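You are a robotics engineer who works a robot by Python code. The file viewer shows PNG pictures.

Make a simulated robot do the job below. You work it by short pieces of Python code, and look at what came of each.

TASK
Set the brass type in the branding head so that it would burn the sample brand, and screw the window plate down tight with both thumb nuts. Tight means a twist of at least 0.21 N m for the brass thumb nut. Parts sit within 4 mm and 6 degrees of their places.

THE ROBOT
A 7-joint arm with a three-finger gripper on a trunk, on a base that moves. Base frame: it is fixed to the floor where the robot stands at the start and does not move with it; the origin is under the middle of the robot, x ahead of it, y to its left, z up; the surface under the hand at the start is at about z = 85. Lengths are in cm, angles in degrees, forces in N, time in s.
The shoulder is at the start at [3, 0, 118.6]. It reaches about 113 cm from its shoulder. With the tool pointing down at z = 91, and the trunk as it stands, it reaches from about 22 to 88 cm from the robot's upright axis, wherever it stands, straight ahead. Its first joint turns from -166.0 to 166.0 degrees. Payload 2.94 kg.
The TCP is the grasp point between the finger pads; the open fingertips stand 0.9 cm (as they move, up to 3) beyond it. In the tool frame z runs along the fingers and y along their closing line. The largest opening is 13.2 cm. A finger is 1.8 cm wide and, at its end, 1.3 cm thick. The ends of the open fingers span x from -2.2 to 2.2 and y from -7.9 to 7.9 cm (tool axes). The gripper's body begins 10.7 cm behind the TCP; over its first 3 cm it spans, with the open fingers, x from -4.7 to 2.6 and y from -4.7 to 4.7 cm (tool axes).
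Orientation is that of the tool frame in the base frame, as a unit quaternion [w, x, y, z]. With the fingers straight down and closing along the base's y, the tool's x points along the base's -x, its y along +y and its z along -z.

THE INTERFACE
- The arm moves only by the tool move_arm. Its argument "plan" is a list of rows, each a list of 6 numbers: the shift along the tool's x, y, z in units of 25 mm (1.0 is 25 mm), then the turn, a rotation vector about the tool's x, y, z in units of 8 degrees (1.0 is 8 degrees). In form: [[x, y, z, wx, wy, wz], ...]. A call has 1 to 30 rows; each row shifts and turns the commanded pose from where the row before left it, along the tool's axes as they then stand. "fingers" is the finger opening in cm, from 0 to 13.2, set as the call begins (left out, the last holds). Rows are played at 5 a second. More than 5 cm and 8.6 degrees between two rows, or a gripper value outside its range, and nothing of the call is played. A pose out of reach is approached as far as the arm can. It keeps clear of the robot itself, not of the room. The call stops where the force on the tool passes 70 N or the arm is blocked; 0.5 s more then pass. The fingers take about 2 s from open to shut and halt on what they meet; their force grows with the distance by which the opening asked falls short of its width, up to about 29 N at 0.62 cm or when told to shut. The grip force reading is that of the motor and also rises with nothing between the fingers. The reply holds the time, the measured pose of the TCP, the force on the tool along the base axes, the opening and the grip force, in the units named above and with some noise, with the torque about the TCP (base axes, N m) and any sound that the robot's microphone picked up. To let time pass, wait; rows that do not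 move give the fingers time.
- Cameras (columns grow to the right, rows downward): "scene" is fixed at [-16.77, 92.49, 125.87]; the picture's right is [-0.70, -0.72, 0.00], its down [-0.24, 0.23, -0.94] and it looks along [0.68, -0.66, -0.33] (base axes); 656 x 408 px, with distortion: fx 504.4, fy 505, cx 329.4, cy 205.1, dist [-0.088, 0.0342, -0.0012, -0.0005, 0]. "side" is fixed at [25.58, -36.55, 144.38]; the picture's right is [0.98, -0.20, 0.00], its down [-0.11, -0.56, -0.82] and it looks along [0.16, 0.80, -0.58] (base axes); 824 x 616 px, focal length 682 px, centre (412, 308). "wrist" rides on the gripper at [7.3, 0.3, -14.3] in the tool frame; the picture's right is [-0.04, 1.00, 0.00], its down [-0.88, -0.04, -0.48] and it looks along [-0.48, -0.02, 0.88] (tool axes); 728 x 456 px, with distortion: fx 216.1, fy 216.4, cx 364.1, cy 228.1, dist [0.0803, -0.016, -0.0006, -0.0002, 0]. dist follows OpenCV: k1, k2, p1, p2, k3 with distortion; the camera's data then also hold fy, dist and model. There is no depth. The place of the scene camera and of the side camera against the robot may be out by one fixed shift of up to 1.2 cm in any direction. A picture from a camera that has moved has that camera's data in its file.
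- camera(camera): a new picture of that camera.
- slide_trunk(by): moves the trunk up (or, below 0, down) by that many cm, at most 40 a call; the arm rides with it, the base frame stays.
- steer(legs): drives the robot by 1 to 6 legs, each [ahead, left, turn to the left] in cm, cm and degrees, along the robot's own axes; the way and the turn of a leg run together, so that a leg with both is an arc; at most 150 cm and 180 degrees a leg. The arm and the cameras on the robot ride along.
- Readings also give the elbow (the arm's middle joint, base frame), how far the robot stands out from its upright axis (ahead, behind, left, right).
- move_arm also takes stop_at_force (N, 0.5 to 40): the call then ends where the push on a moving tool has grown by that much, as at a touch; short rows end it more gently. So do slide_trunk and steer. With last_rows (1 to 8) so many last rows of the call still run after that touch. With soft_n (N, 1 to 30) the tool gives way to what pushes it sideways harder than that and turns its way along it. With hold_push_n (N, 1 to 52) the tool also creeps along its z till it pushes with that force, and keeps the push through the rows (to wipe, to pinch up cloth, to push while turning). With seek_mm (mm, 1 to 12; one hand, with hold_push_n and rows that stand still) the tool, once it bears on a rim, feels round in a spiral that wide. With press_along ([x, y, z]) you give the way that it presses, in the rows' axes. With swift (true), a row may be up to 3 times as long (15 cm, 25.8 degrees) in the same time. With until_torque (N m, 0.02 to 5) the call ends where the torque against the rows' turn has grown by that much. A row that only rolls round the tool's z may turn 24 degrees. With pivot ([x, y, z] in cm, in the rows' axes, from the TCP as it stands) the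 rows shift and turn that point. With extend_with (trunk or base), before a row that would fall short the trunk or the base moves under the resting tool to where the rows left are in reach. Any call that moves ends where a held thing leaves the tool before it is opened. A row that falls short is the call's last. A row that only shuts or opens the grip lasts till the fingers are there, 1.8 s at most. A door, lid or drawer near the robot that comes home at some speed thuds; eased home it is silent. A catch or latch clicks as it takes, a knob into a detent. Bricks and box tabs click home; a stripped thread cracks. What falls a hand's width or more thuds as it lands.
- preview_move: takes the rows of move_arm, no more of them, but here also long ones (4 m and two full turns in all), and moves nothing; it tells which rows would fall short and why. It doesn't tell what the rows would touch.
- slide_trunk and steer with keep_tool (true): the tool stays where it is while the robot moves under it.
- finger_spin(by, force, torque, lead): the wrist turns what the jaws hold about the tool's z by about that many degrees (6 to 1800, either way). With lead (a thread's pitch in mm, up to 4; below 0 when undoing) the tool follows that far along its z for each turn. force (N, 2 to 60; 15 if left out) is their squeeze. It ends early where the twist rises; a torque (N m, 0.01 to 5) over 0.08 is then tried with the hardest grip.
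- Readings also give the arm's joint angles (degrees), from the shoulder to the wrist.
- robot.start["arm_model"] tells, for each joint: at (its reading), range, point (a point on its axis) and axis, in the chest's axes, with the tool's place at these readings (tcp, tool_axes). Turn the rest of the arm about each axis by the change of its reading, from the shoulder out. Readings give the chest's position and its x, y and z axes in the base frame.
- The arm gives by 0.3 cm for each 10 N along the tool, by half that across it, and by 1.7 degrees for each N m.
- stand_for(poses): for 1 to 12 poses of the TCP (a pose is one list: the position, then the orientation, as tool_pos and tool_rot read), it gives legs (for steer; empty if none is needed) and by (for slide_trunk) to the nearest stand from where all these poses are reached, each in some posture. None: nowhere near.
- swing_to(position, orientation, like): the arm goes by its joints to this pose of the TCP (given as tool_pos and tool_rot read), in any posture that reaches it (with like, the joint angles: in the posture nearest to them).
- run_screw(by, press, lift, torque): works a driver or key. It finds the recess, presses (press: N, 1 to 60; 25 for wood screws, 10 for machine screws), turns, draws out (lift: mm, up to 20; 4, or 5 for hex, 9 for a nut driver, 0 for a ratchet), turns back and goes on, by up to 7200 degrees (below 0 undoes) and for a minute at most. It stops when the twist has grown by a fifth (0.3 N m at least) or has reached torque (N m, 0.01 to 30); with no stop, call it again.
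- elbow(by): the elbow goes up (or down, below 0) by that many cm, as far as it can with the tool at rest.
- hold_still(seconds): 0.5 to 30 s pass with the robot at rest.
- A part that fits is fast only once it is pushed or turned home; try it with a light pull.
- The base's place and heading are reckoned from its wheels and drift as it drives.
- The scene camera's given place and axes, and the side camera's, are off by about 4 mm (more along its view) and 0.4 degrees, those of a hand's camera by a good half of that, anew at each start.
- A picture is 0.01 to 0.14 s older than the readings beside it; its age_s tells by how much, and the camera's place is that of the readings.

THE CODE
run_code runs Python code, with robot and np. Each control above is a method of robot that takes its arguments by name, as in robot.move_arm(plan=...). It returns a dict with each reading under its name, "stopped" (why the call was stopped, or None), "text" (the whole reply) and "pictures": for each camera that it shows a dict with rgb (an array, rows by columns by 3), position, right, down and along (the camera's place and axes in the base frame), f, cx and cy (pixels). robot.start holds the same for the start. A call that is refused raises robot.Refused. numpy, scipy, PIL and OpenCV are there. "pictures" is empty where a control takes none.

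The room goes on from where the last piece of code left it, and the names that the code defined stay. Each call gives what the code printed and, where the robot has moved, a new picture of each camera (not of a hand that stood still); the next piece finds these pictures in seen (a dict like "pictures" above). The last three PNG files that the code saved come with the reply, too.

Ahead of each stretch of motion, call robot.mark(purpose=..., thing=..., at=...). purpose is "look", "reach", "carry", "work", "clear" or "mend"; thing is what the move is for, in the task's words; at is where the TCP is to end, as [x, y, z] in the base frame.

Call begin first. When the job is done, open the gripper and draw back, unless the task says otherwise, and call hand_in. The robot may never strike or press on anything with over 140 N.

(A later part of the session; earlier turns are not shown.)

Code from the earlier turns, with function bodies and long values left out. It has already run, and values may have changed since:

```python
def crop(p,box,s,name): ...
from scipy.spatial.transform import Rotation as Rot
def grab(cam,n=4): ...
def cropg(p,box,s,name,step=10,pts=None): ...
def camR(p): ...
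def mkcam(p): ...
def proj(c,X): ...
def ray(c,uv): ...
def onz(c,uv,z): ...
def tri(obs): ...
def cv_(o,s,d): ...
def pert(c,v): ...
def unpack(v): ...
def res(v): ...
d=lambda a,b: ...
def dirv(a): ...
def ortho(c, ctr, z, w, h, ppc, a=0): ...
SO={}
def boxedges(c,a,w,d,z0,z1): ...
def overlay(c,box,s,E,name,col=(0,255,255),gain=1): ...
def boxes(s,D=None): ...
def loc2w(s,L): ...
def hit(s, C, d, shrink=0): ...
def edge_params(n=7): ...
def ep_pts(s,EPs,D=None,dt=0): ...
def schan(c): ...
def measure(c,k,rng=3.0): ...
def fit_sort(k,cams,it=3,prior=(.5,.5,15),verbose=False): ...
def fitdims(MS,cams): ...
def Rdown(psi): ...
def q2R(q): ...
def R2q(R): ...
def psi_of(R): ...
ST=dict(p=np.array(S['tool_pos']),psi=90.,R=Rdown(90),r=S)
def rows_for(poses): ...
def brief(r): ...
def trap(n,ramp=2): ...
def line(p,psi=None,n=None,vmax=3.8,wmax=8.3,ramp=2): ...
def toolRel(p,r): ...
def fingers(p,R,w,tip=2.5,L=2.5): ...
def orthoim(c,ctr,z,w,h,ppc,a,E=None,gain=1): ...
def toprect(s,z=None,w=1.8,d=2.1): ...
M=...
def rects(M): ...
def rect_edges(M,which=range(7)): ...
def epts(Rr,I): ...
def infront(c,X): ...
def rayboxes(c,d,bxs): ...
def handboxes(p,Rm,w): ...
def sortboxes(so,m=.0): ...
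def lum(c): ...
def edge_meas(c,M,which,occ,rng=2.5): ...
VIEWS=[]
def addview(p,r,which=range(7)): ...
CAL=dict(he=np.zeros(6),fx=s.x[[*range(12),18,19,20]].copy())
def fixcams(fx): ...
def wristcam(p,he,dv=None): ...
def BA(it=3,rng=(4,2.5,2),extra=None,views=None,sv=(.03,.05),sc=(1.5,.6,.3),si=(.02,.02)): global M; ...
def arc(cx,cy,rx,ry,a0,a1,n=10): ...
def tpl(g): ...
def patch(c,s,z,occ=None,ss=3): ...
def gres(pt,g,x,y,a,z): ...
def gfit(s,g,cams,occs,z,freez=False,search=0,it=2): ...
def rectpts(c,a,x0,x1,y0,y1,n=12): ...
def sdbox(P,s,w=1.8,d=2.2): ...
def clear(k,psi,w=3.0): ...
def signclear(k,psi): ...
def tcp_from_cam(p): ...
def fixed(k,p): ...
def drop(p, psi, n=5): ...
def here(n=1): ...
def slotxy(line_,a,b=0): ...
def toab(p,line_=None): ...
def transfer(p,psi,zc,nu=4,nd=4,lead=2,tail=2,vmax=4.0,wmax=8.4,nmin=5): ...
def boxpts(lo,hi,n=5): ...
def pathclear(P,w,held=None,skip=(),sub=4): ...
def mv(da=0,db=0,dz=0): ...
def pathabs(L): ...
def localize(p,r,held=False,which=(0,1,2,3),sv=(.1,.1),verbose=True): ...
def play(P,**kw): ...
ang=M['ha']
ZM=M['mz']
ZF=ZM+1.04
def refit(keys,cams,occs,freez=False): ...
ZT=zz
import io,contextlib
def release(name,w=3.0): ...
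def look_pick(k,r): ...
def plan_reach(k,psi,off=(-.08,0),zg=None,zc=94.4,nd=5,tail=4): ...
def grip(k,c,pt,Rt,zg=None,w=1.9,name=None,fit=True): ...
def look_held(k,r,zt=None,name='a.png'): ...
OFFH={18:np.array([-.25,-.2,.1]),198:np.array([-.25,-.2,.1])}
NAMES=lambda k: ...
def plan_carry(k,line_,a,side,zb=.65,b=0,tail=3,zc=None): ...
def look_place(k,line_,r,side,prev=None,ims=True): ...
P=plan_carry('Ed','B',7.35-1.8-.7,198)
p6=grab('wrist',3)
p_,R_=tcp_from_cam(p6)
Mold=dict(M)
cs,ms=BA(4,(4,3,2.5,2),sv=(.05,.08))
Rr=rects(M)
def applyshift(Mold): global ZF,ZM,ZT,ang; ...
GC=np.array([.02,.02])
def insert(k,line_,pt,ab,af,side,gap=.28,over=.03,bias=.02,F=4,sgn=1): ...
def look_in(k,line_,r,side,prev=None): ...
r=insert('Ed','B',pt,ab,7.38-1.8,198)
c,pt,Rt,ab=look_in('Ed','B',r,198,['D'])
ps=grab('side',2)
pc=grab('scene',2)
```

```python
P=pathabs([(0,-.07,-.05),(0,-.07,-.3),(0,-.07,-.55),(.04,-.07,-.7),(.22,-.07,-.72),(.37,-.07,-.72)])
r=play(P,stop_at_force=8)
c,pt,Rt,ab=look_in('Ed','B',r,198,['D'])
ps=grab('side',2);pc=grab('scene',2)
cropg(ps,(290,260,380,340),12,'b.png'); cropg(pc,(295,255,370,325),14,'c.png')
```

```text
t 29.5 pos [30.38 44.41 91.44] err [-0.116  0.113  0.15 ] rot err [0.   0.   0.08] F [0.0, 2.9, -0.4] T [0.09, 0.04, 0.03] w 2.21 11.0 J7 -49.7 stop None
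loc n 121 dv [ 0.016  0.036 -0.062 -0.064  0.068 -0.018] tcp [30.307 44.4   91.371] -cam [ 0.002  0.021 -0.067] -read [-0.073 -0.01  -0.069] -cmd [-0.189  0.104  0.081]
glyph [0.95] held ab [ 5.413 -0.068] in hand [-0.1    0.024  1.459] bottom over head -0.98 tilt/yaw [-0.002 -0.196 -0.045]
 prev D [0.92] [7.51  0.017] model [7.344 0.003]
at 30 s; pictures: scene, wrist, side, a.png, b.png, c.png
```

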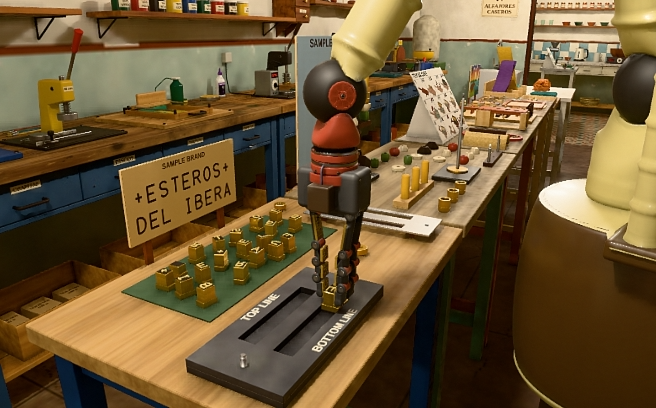

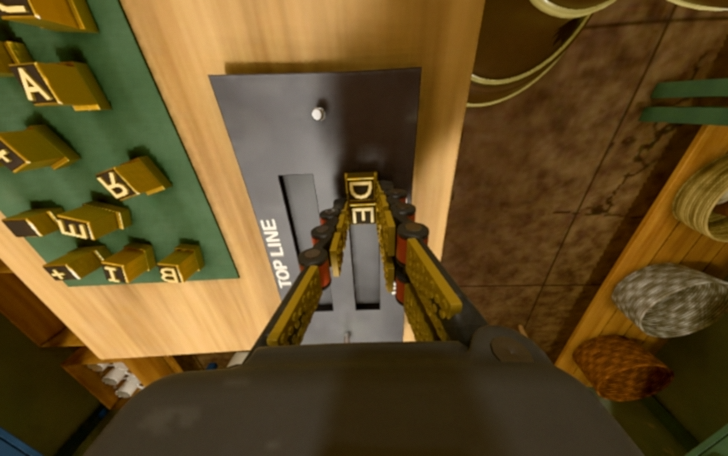

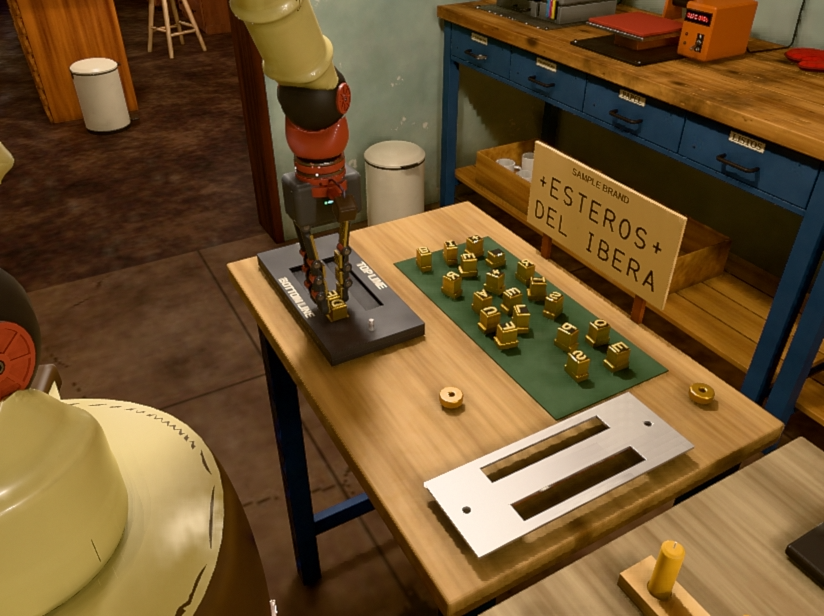

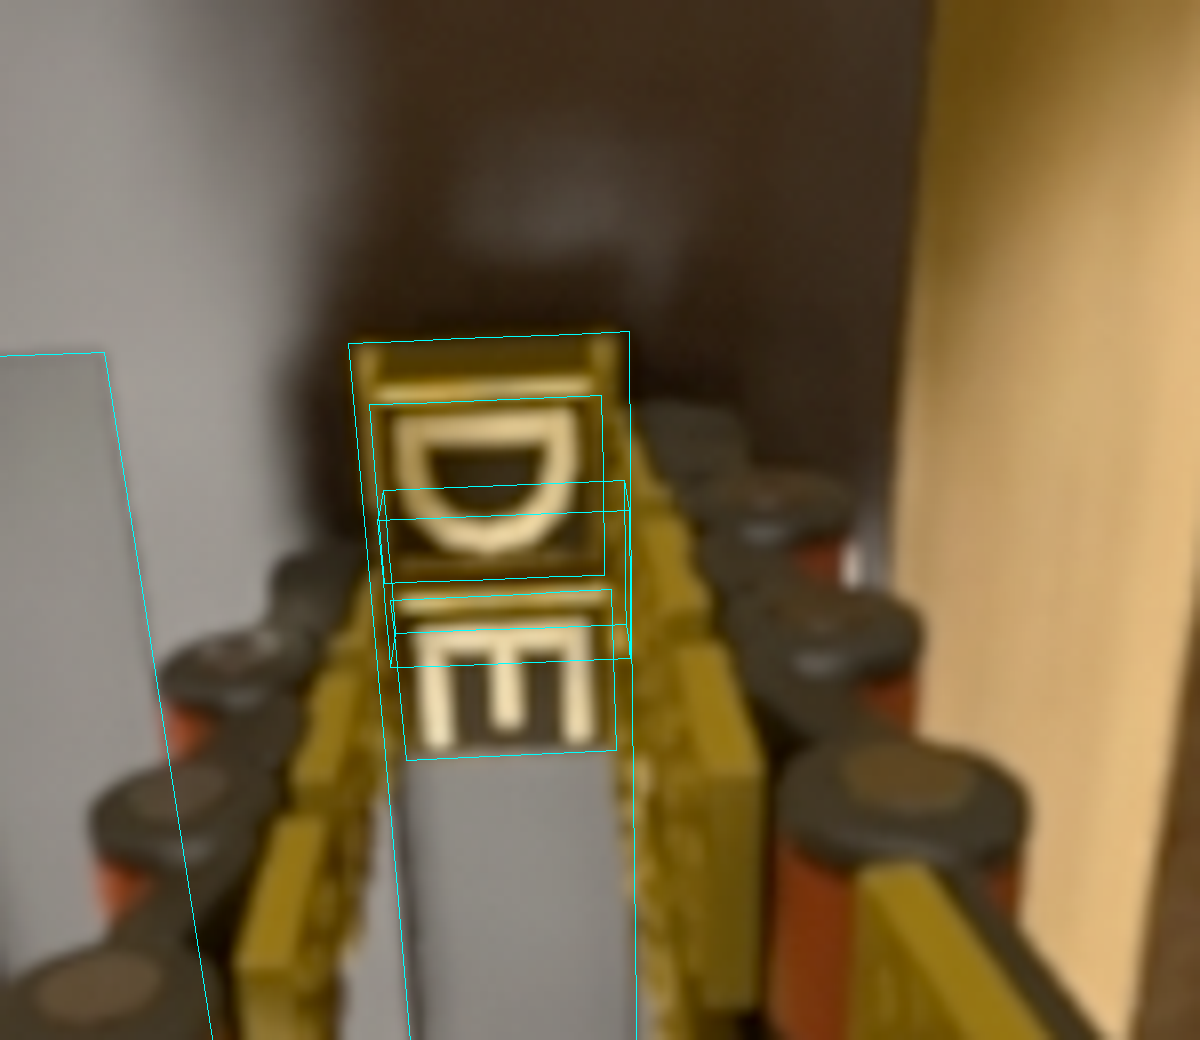

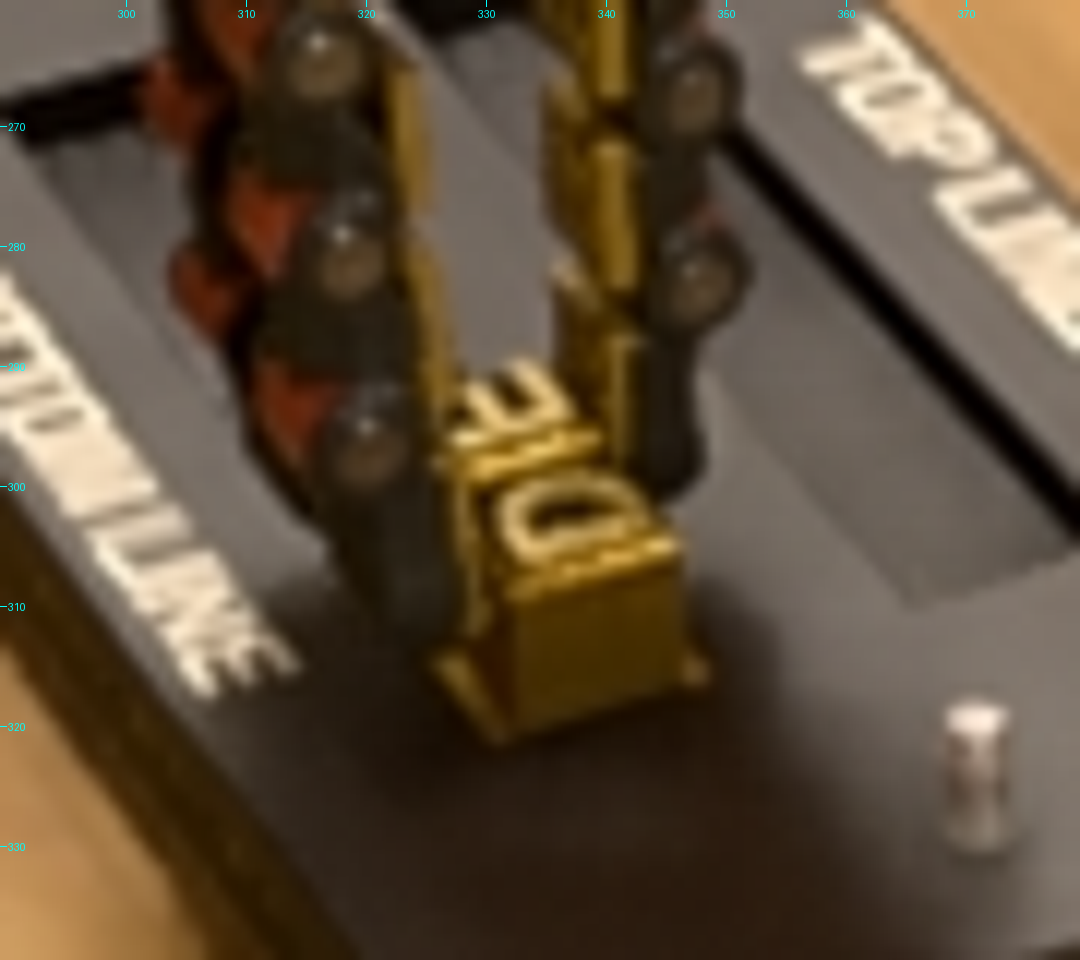

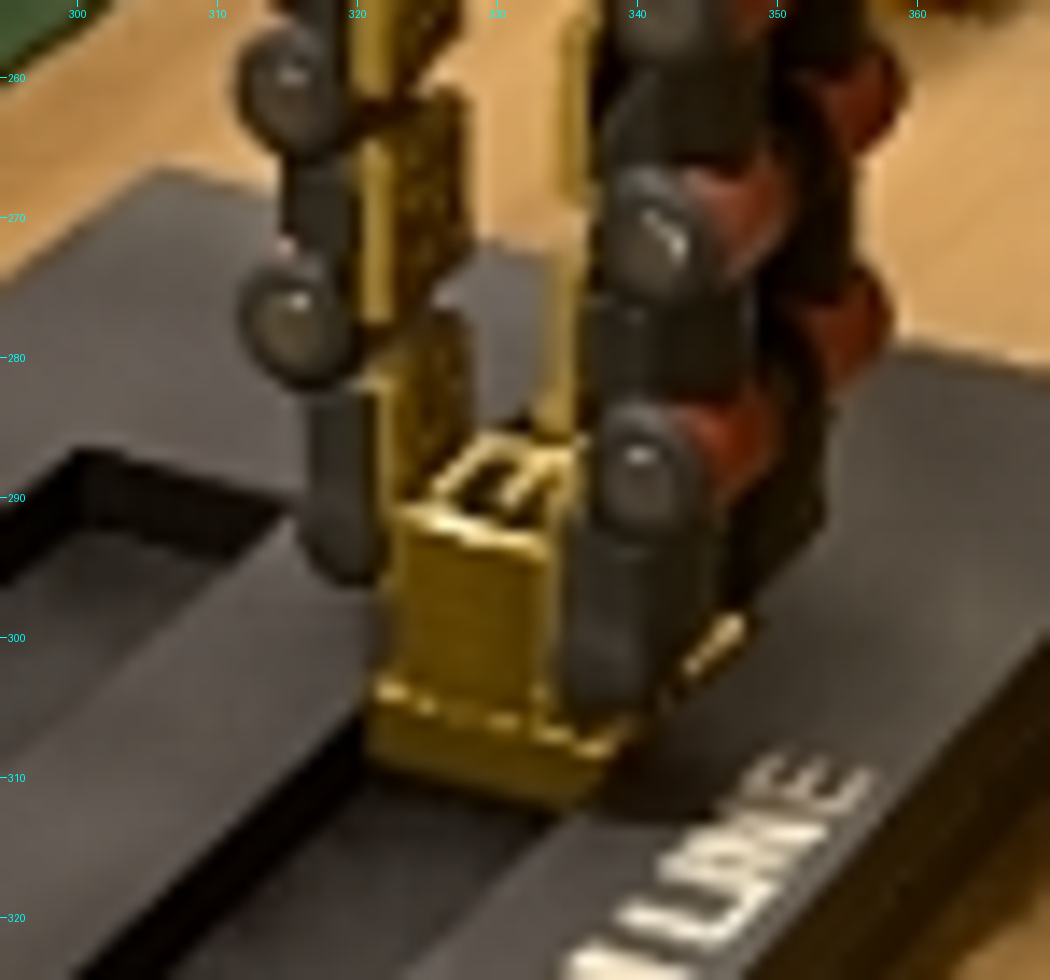

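```python
def look_line(line_,r,keys,name='a.png'):
    p=grab('wrist',3); c,pt,Rt,occ=localize(p,r,False,which=(0,1,2,3)); E=rect_edges(M,[2,3])
    for j in keys:
        o=SO[j]
        if j!='sp':
            q=dict(o); sc=gfit(q,j[0],[c],[None],ZT+1.04,search=.15)
            if sc and sc[0]>.8: o['p']=q['p']
            print(' ',j,sc,toab(q['p'],line_),round((q['a']-ang+90)%180-90,1))
        E+=toprect(o,d=2.2)
    overlay(c,(300,130,450,260),8,E,name,gain=1.3); return c,pt,Rt
def placed(k,line_,ab):
    SO[k].update(held=False,p=np.r_[slotxy(line_,*ab),SO[k]['p'][2]+1.04],a=ang,z0=ZF)
r=release('brass type E'); placed('Ed','B',ab)
c,pt,Rt=look_line('B',r,['D','Ed'])
cropg(c['rgb'],(335,160,395,235),16,'b.png')
```

```text
t 30.6 pos [30.35 44.22 91.34] err [-0.146 -0.077  0.05 ] rot err [0.067 0.093 0.08 ] F [0.2, -0.1, 0.5] T [0.0, 0.0, 0.02] w 2.96 0.1 J7 -50.0 stop None
loc n 128 dv [ 0.04   0.043 -0.092 -0.04   0.06  -0.055] tcp [30.364 44.245 91.245] -cam [ 0.032  0.035 -0.095] -read [ 0.014  0.025 -0.095] -cmd [-0.133 -0.051 -0.045]
  D [0.96] [7.322 0.023] 0.8
  Ed [0.94] [ 5.535 -0.058] 0.5
at 31 s; pictures: scene, wrist, side, a.png, b.png
```

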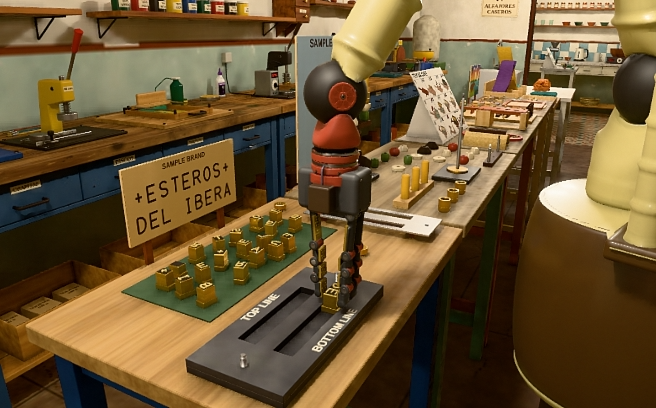

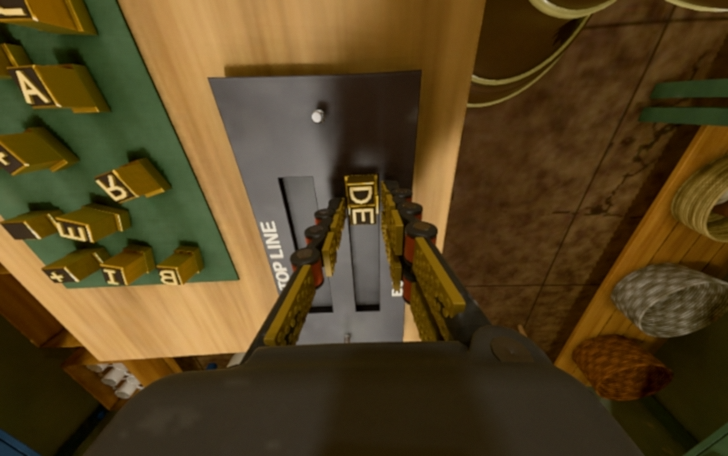

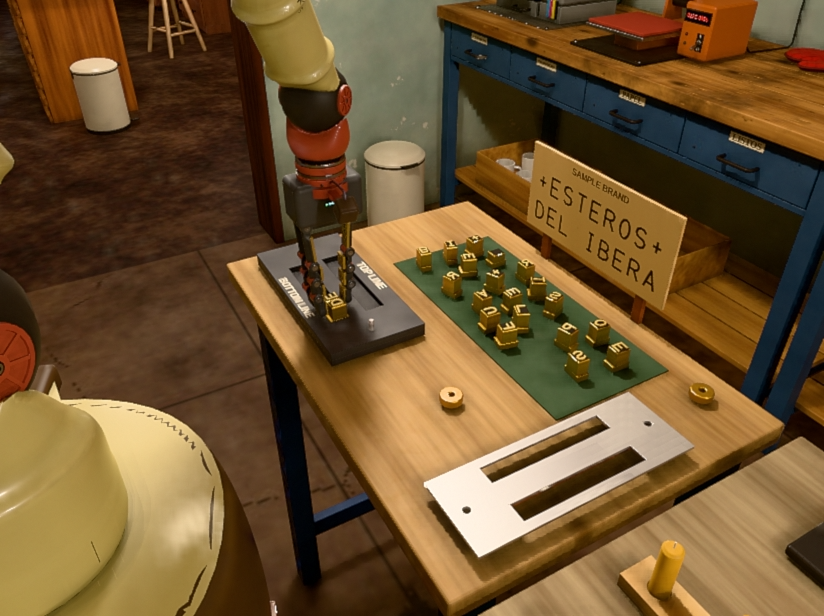

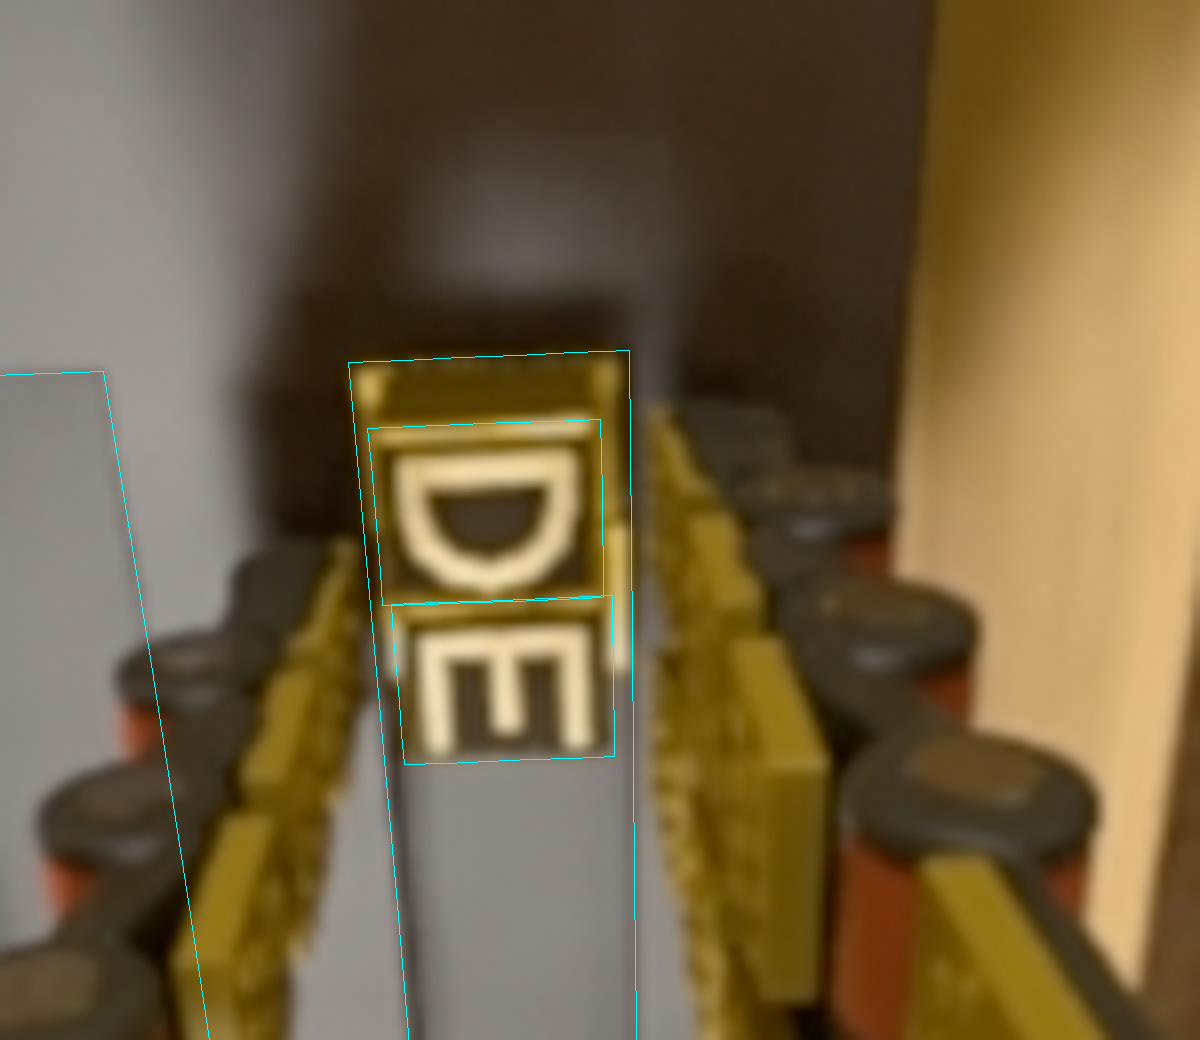

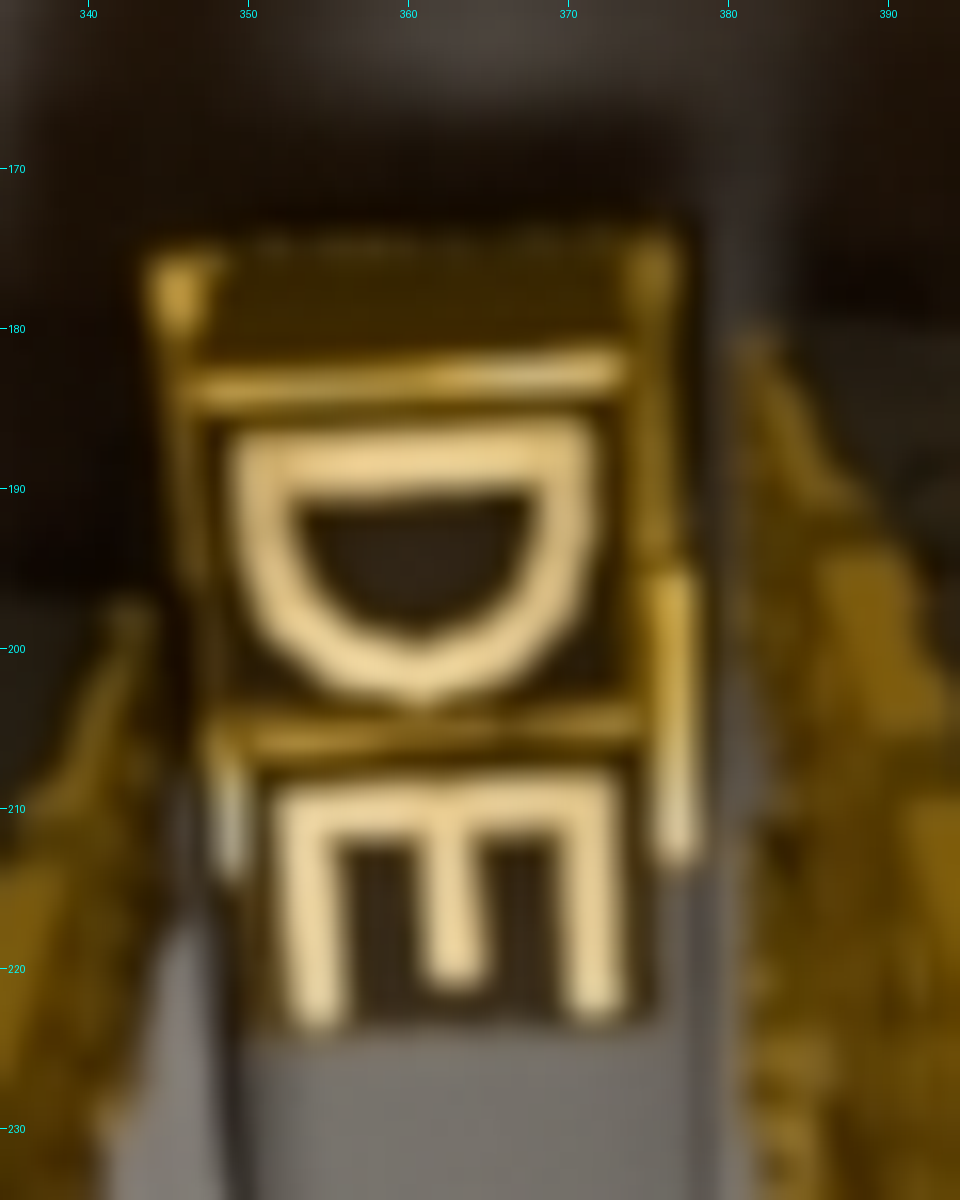

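```python
def refit_all(extra=(),show=True):
    keys=[k for k in SO if k!='sp' and not SO[k].get('gone')]; old={k:SO[k]['p'].copy() for k in keys}
    cams=[cs[0]]+cs[2:]+[e[0] for e in extra]; occs=[None]+[v['occ'][:8] for v in VIEWS]+[e[1] for e in extra]
    for k in keys: SO[k]['p'][2]=ZT
    if show: refit(keys,cams,occs)
    else:
        with contextlib.redirect_stdout(io.StringIO()): refit(keys,cams,occs)
    return old
old=refit_all()
SO['sp']['p']=SO['sp']['p']+np.mean([SO[k]['p']-old[k] for k in('+a','Eb','Ra')],0)
GX={198:.18,18:-.12}
def plan_reach(k,psi,side,zg=92.3,off=None,zc=94.4):
    s=SO[k]; off=OFFM if off is None else off
    tgt=np.r_[s['p'][:2]-(Rdown(psi)@[GX[side],.02,0])[:2],zg]-off
    P=transfer(tgt,psi,zc,nu=4,nd=4,lead=2,tail=1)
    Pd=np.r_[P,[np.r_[P[-1,:2],ZGA-(1.05 if k=='sp' else 0)-off[2],psi]]]+np.r_[off,0]
    print(len(P),'rows; clear',pathclear(Pd,3.0)); return P
OFFM=np.array([-.12,-.08,.08]); ZGA=90.35
def grip(k,c,pt,Rt,side,zg=None,w=1.9,q=None):
    global OFFM
    s=SO[k]; OFFM=pt-ST['p']
    if q is None: q=dict(s); sc=gfit(q,k[0],[c],[None],ZT,search=.3); assert sc[0]>.85
    d=Rt.T@(q['p']-pt); d=np.r_[d[:2]-[GX[side],.02],0]; zg=zg or ZGA; dps=(q['a']-psi_of(Rt)+90)%180-90
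    assert np.linalg.norm(d)<.7 and abs(dps)<7
    tgt=ST['p']+Rt@d; tgt[2]=ST['p'][2]+zg-pt[2]
    a=np.r_[ST['p'],ST['psi']]; b=np.r_[tgt,ST['psi']+(dps if abs(dps)>2 else 0)]; P=a+np.array([.8,1,1,1])[:,None]*(b-a); P[:,2]=a[2]+np.array([.12,.45,.85,1])*(b[2]-a[2])
    play(P); r=play(here(),fingers=w); s.update(gone=True,held=True); assert 2.1<r['gripper_width']<2.35
    return r
def reach(k,psi,side,**kw):
    P=plan_reach(k,psi,side,**kw); t=robot.preview_move(plan=rows_for([(q[:3],Rdown(q[3])) for q in P]))['text']; assert t.startswith('every row'),t
    robot.mark(purpose='reach',thing=NAMES(k),at=[float(P[-1,0]),float(P[-1,1]),ZGA]); r=play(P); return look_pick(k,r)
c,pt,Rt=reach('L',SO['L']['a']+180,198)
```

```text
+a [55.414 58.441 88.806] 2.6 [-0.051 -0.089  0.   ] -0.7 [0.69, 0.96, 0.76, 0.75]
Ra [61.216 49.257 88.806] 86.8 [-0.046  0.014  0.   ] -0.1 [0.82, 0.9]
T [61.351 44.254 88.806] -32.2 [-0.039 -0.017  0.   ] 0.4 [0.89, 0.97, 0.91, 0.9]
Sa [62.158 39.638 88.806] 19.4 [-0.025 -0.007  0.   ] 0.3 [0.89, 0.85, 0.79]
O [65.836 32.032 88.806] -7.7 [-0.018  0.044  0.   ] 0.4 [0.9]
Ea [66.076 26.615 88.806] 177.8 [-0.003  0.094  0.   ] 0.1 [0.95, 0.96]
I [50.996 57.316 88.806] 72.0 [-0.018 -0.094  0.   ] -0.1 [0.87, 0.95, 0.86, 0.95]
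Eb [52.84  52.851 88.806] 160.3 [-0.017 -0.08   0.   ] 0.1 [0.84, 0.94, 0.96, 0.96, 0.95]
+b [55.614 47.453 88.806] 112.2 [-0.03  -0.038  0.   ] 0.1 [0.9, 0.97, 0.98, 0.89, 0.95, 0.96]
Ec [56.502 41.754 88.806] 180.3 [-0.021  0.002  0.   ] 0.3 [0.87, 0.96, 0.91, 0.9, 0.94]
L [56.322 37.283 88.806] -114.1 [-0.007  0.018  0.   ] -0.0 [0.95, 0.99, 0.98, 0.9]
P [61.172 31.806 88.806] 104.8 [-0.004  0.032  0.   ] 0.3 [0.96]
Sb [60.208 25.99  88.806] 84.6 [0.004 0.076 0.   ] 0.2 [0.93, 0.97, 0.97]
B [46.283 56.179 88.806] -100.6 [-0.01  -0.106  0.   ] 0.1 [0.74, 0.83, 0.97, 0.97, 0.93]
Rb [48.922 47.818 88.806] 105.3 [ 0.006 -0.069  0.   ] 0.1 [0.92, 0.94, 0.94, 0.97, 0.97, 0.93]
A [52.08  42.1   88.806] -88.6 [ 0.009 -0.029  0.   ] 0.1 [0.94, 0.96, 0.96, 0.96, 0.95, 0.95, 0.98]
U [51.967 37.84  88.806] 177.0 [0.003 0.005 0.   ] 0.0 [0.95, 0.96, 0.98, 0.97, 0.87]
F [53.154 33.88  88.806] -10.9 [0.009 0.033 0.   ] 0.2 [0.94, 0.99, 0.99]
19 rows; clear {'Ed': (0.25, 0), 'D': (0.3, 0), 'L': (0.35, 19), 'Ec': (0.53, 19)}
t 34.8 pos [56.52 37.3  92.29] err [-0.099 -0.024  0.07 ] rot err [ 0.229 -0.012  0.351] F [0.0, 0.4, 0.3] T [-0.03, -0.05, 0.01] w 2.96 0.0 J7 40.4 stop None
loc n 224 dv [ 0.074  0.008 -0.086  0.106  0.041 -0.108] tcp [56.482 37.184 92.336] -cam [ 0.062  0.021 -0.093] -read [-0.038 -0.116  0.046] -cmd [-0.136 -0.14   0.116]
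glyph [0.75] moved [-0.058 -0.066  0.   ] 2.9 in hand [0.207 0.007 3.531] model in hand [0.156 0.078 3.531]
at 35 s; pictures: scene, wrist, side, a.png
```

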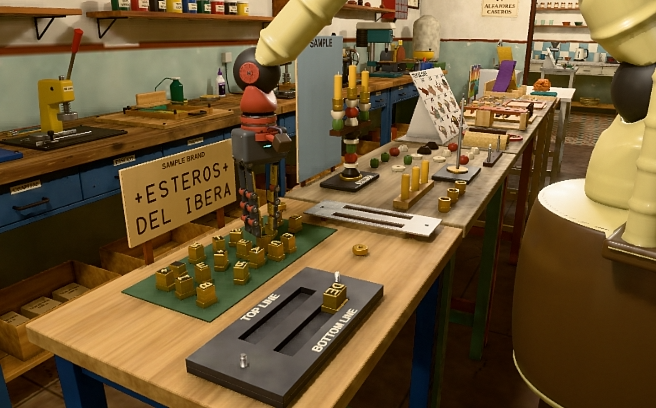

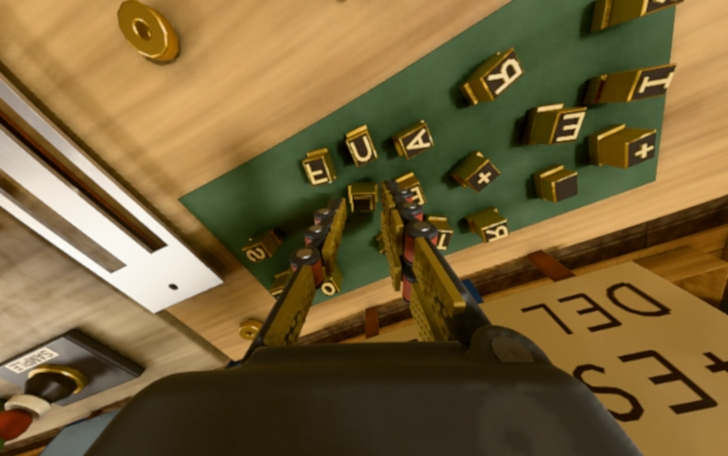

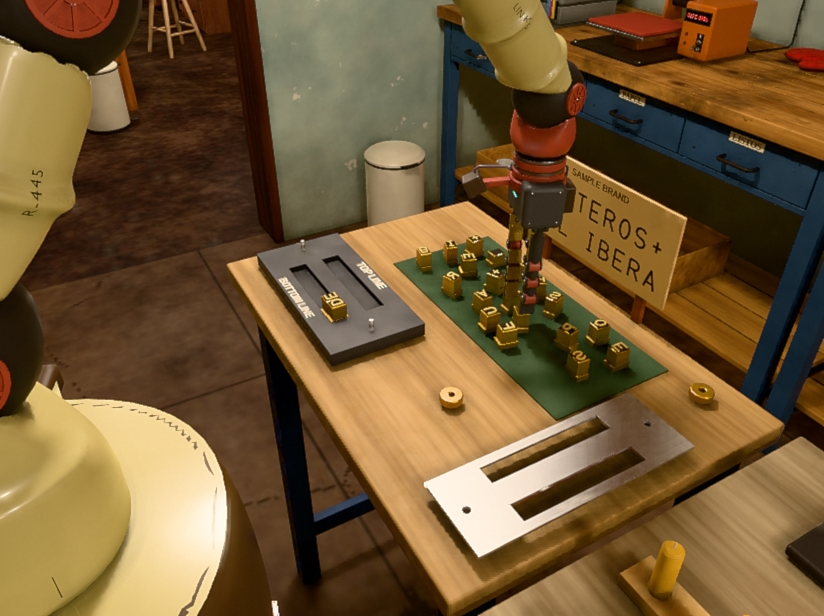

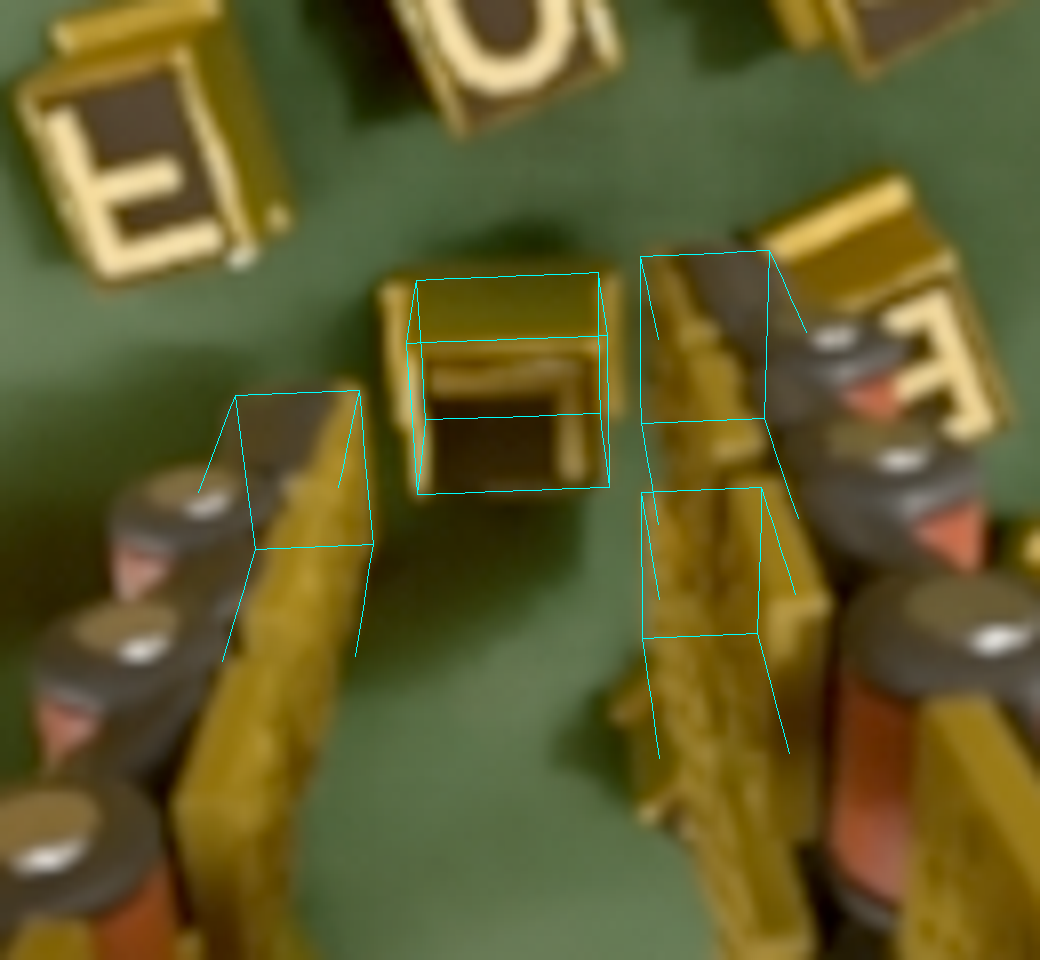

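```python
def look_held(k,r,name='b.png'):
    p=grab('wrist',3); c,pt,Rt,occ=localize(p,r,True,which=(0,1,2,3,4,5,6)); s=SO[k]
    q=dict(s); s['hz']=pt[2]-ZM; s['ih']=np.r_[(Rt.T@(s['p']-pt))[0],.02,0]; print('model in hand',Rt.T@(s['p']-pt),'hz',round(s['hz'],2))
    if k!='sp':
        sc=gfit(q,k[0],[c],[None],ZT,search=.15); print('glyph',sc,'in hand',Rt.T@(q['p']-pt),'yaw',round((q['a']-psi_of(Rt)+90)%180-90,1))
        if sc[0]>.88: s['ih'][0]=(Rt.T@(q['p']-pt))[0]
    cropg(p,(320,165,410,245),8,name); return c,pt,Rt
def carry(k,line_,af,side,prev,gap=.55,**kw):
    P=plan_carry(k,line_,af-gap,side,**kw); t=robot.preview_move(plan=rows_for([(q[:3],Rdown(q[3])) for q in P]))['text']; assert t.startswith('every row'),t
    robot.mark(purpose='carry',thing=NAMES(k),at=[*map(float,slotxy(line_,af)),91.3]); r=play(P); assert 2.1<r['gripper_width']<2.35
    return look_place(k,line_,r,side,prev)
q=dict(SO['L']); q['p']=q['p']+[-.03,-.03,0]
r=grip('L',c,pt,Rt,198,q=q); look_held('L',r)
c,pt,Rt,ab=carry('L','B',5.535-1.8,198,['D','Ed'])
```

```text
t 35.9 pos [56.45 37.36 90.21] err [-0.168  0.01  -0.024] rot err [0.235 0.102 0.351] F [0.7, -0.1, -0.1] T [0.02, 0.01, 0.02] w 2.96 0.1 J7 40.3 stop None
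t 37.3 pos [56.45 37.35 90.24] err [-0.168  0.     0.006] rot err [-0.097  0.349  0.236] F [-0.2, -1.0, 0.7] T [0.01, 0.0, 0.02] w 2.21 11.4 J7 40.4 stop None
loc n 182 dv [ 0.093 -0.028 -0.16   0.052  0.014 -0.073] tcp [56.569 37.218 90.184] -cam [ 0.088 -0.024 -0.163] -read [ 0.119 -0.132 -0.056] -cmd [-0.049 -0.131 -0.05 ]
model in hand [0.243 0.043 1.38 ] hz 4.91
glyph [0.91] in hand [ 0.221 -0.001  1.38 ] yaw -1.9
21 rows; clear {'Ec': (0.73, 0), 'Ed': (0.26, 20)}
t 41.8 pos [29.57 46.8  92.83] err [-0.149 -0.133  0.019] rot err [ 0.042  0.253 -0.039] F [0.2, -0.1, -1.4] T [-0.01, 0.01, -0.04] w 2.21 11.4 J7 -47.8 stop None
loc n 141 dv [ 0.069 -0.028 -0.016 -0.074  0.103 -0.115] tcp [29.568 46.868 92.824] -cam [ 0.057 -0.042 -0.022] -read [-0.002  0.068 -0.006] -cmd [-0.151 -0.065  0.013]
glyph [0.96] held ab [3.161 0.005] in hand [0.223 0.008 1.378] bottom over head 0.55 tilt/yaw [-0.101  0.071  0.076]
 prev D [0.96] [7.315 0.027] model [7.322 0.023]
 prev Ed [0.92] [ 5.529 -0.058] model [ 5.535 -0.058]
at 42 s; pictures: scene, wrist, side, b.png, a.png
```

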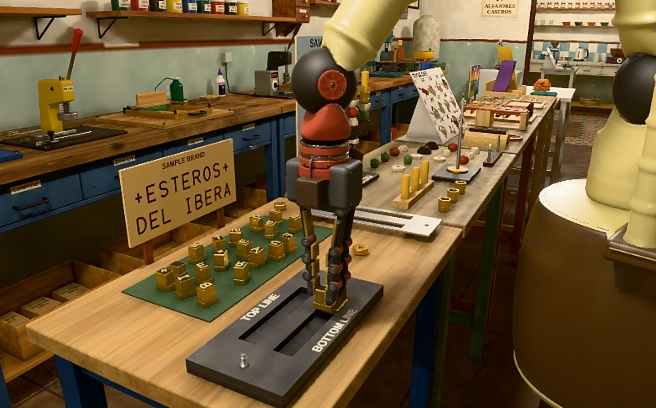

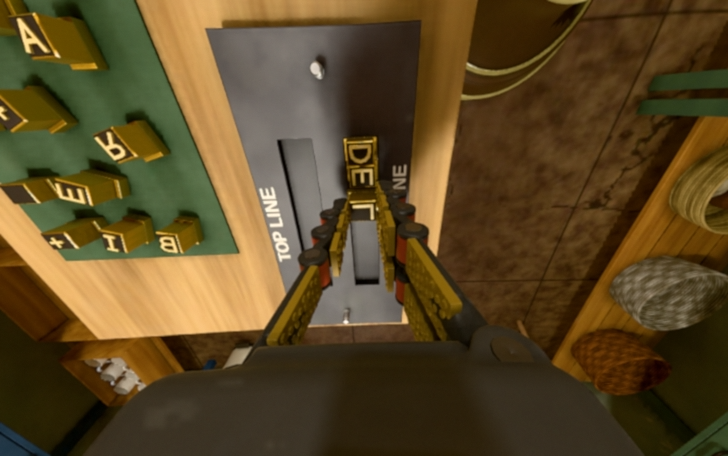

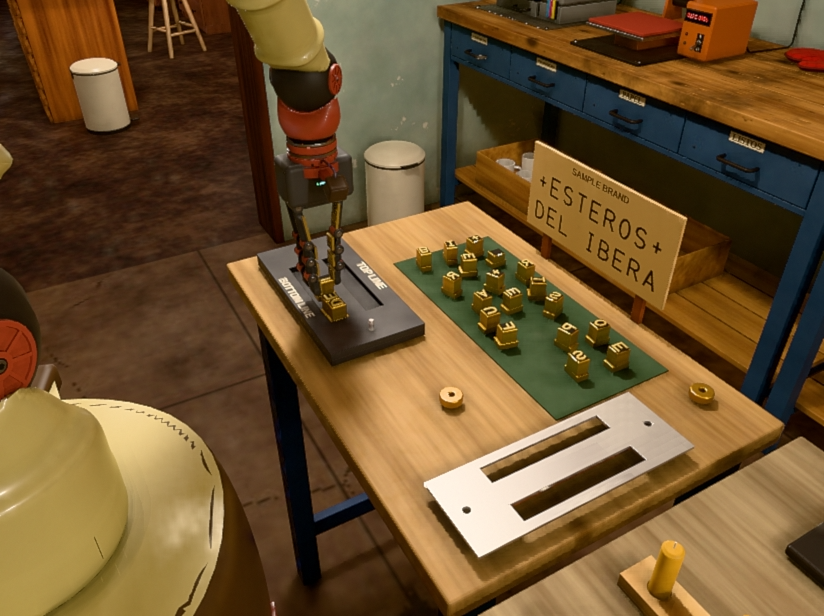

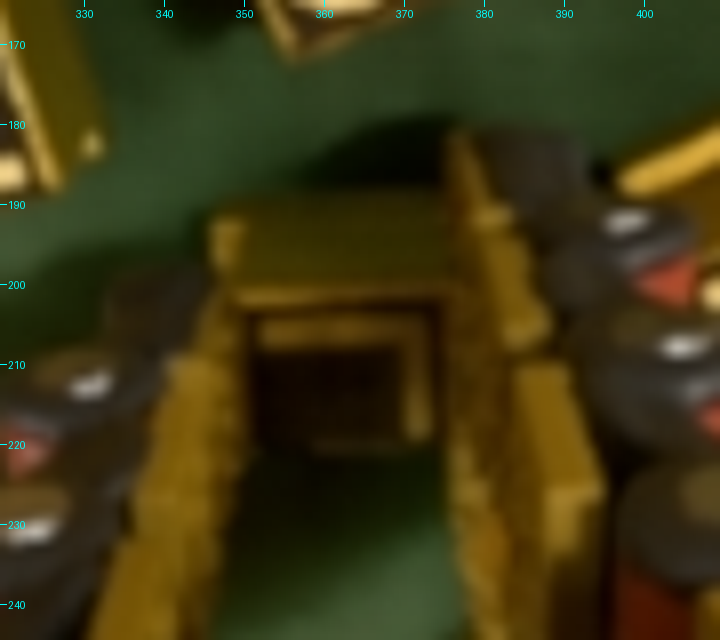

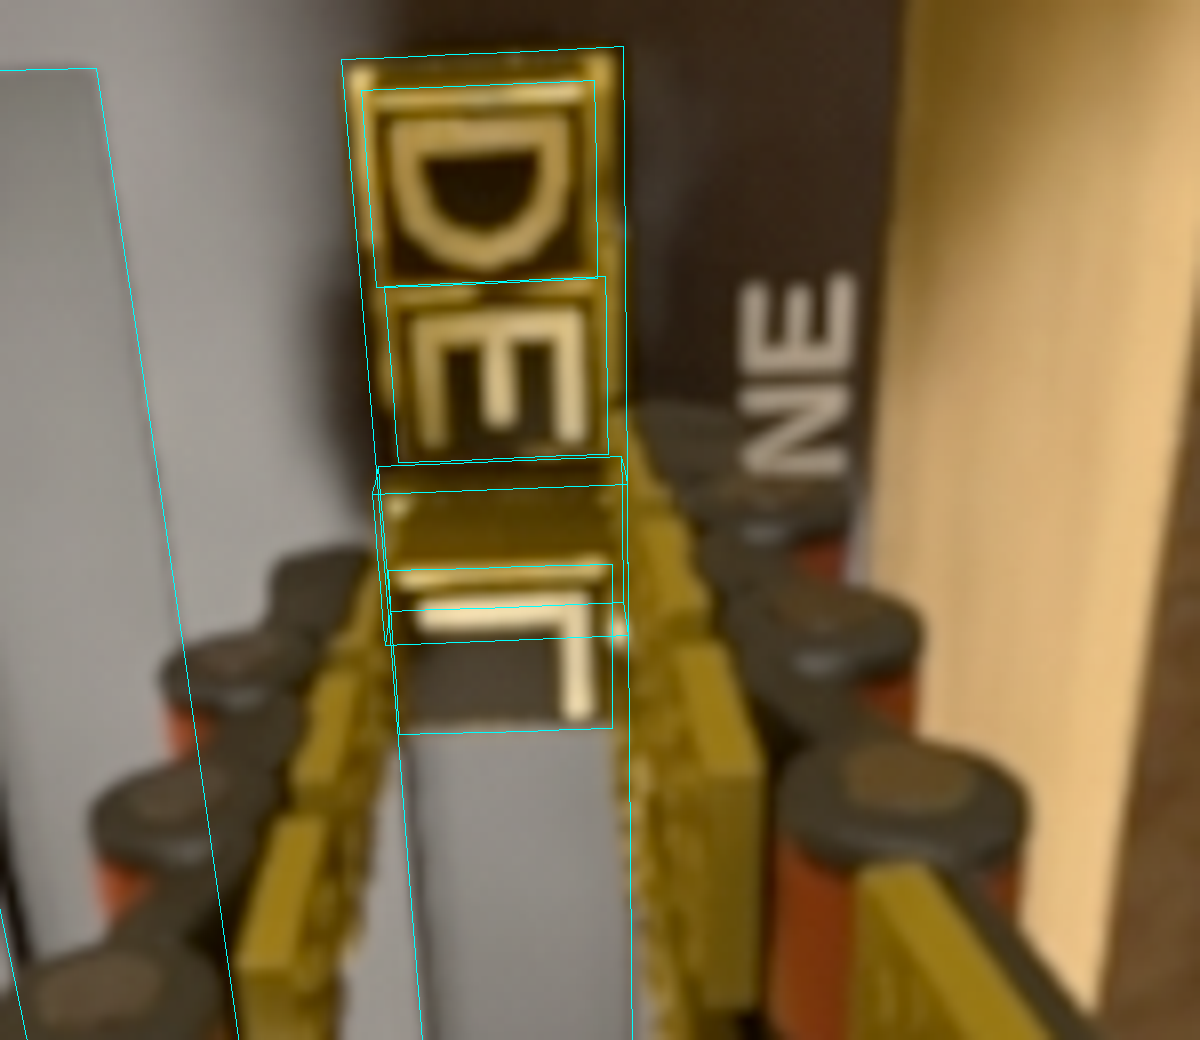

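```python
def finish(k,line_,r,side,prev,af):
    c,pt,Rt,ab=look_in(k,line_,r,side,prev[-1:])
    hb=pt[2]-SO[k]['hz']-M['hz']
    if hb<-.8 and abs(ab[0]-af)<.2:
        r=release(NAMES(k)); placed(k,line_,ab); look_line(line_,r,prev[-2:]+[k],'b.png'); return True
    print('NOT RELEASED'); return False
r=insert('L','B',pt,ab,5.53-1.8,198,bias=.06,over=.05,F=8)
finish('L','B',r,198,['D','Ed'],3.73)
```

```text
t 43.7 pos [29.74 46.29 91.43] err [-0.11  -0.034  0.141] rot err [ 0.042  0.253 -0.039] F [-1.2, 0.7, -2.0] T [0.05, -0.04, 0.05] w 2.21 11.1 J7 -48.3 stop None
loc n 128 dv [ 0.041  0.108  0.008  0.004  0.061 -0.062] tcp [29.699 46.327 91.363] -cam [0.033 0.111 0.01 ] -read [-0.041  0.037 -0.067] -cmd [-0.15   0.003  0.075]
glyph [0.96] held ab [ 3.712 -0.038] in hand [0.22  0.008 1.378] bottom over head -0.91 tilt/yaw [-0.052  0.062  0.016]
 prev Ed [0.94] [ 5.541 -0.045] model [ 5.535 -0.058]
t 44.5 pos [29.69 46.3  91.29] err [-0.16  -0.024  0.001] rot err [ 0.016  0.413 -0.039] F [1.1, -0.4, -0.2] T [-0.01, 0.0, -0.03] w 2.97 0.1 J7 -48.3 stop None
loc n 139 dv [ 0.055  0.099 -0.01   0.022  0.06  -0.054] tcp [29.73  46.336 91.287] -cam [ 0.046  0.106 -0.005] -read [ 0.04   0.036 -0.003] -cmd [-0.119  0.012 -0.002]
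  D [0.97] [7.339 0.035] 0.4
  Ed [0.96] [ 5.543 -0.03 ] 0.4
  L [0.97] [ 3.74  -0.018] -0.3
at 45 s; pictures: scene, wrist, side, a.png, b.png
```

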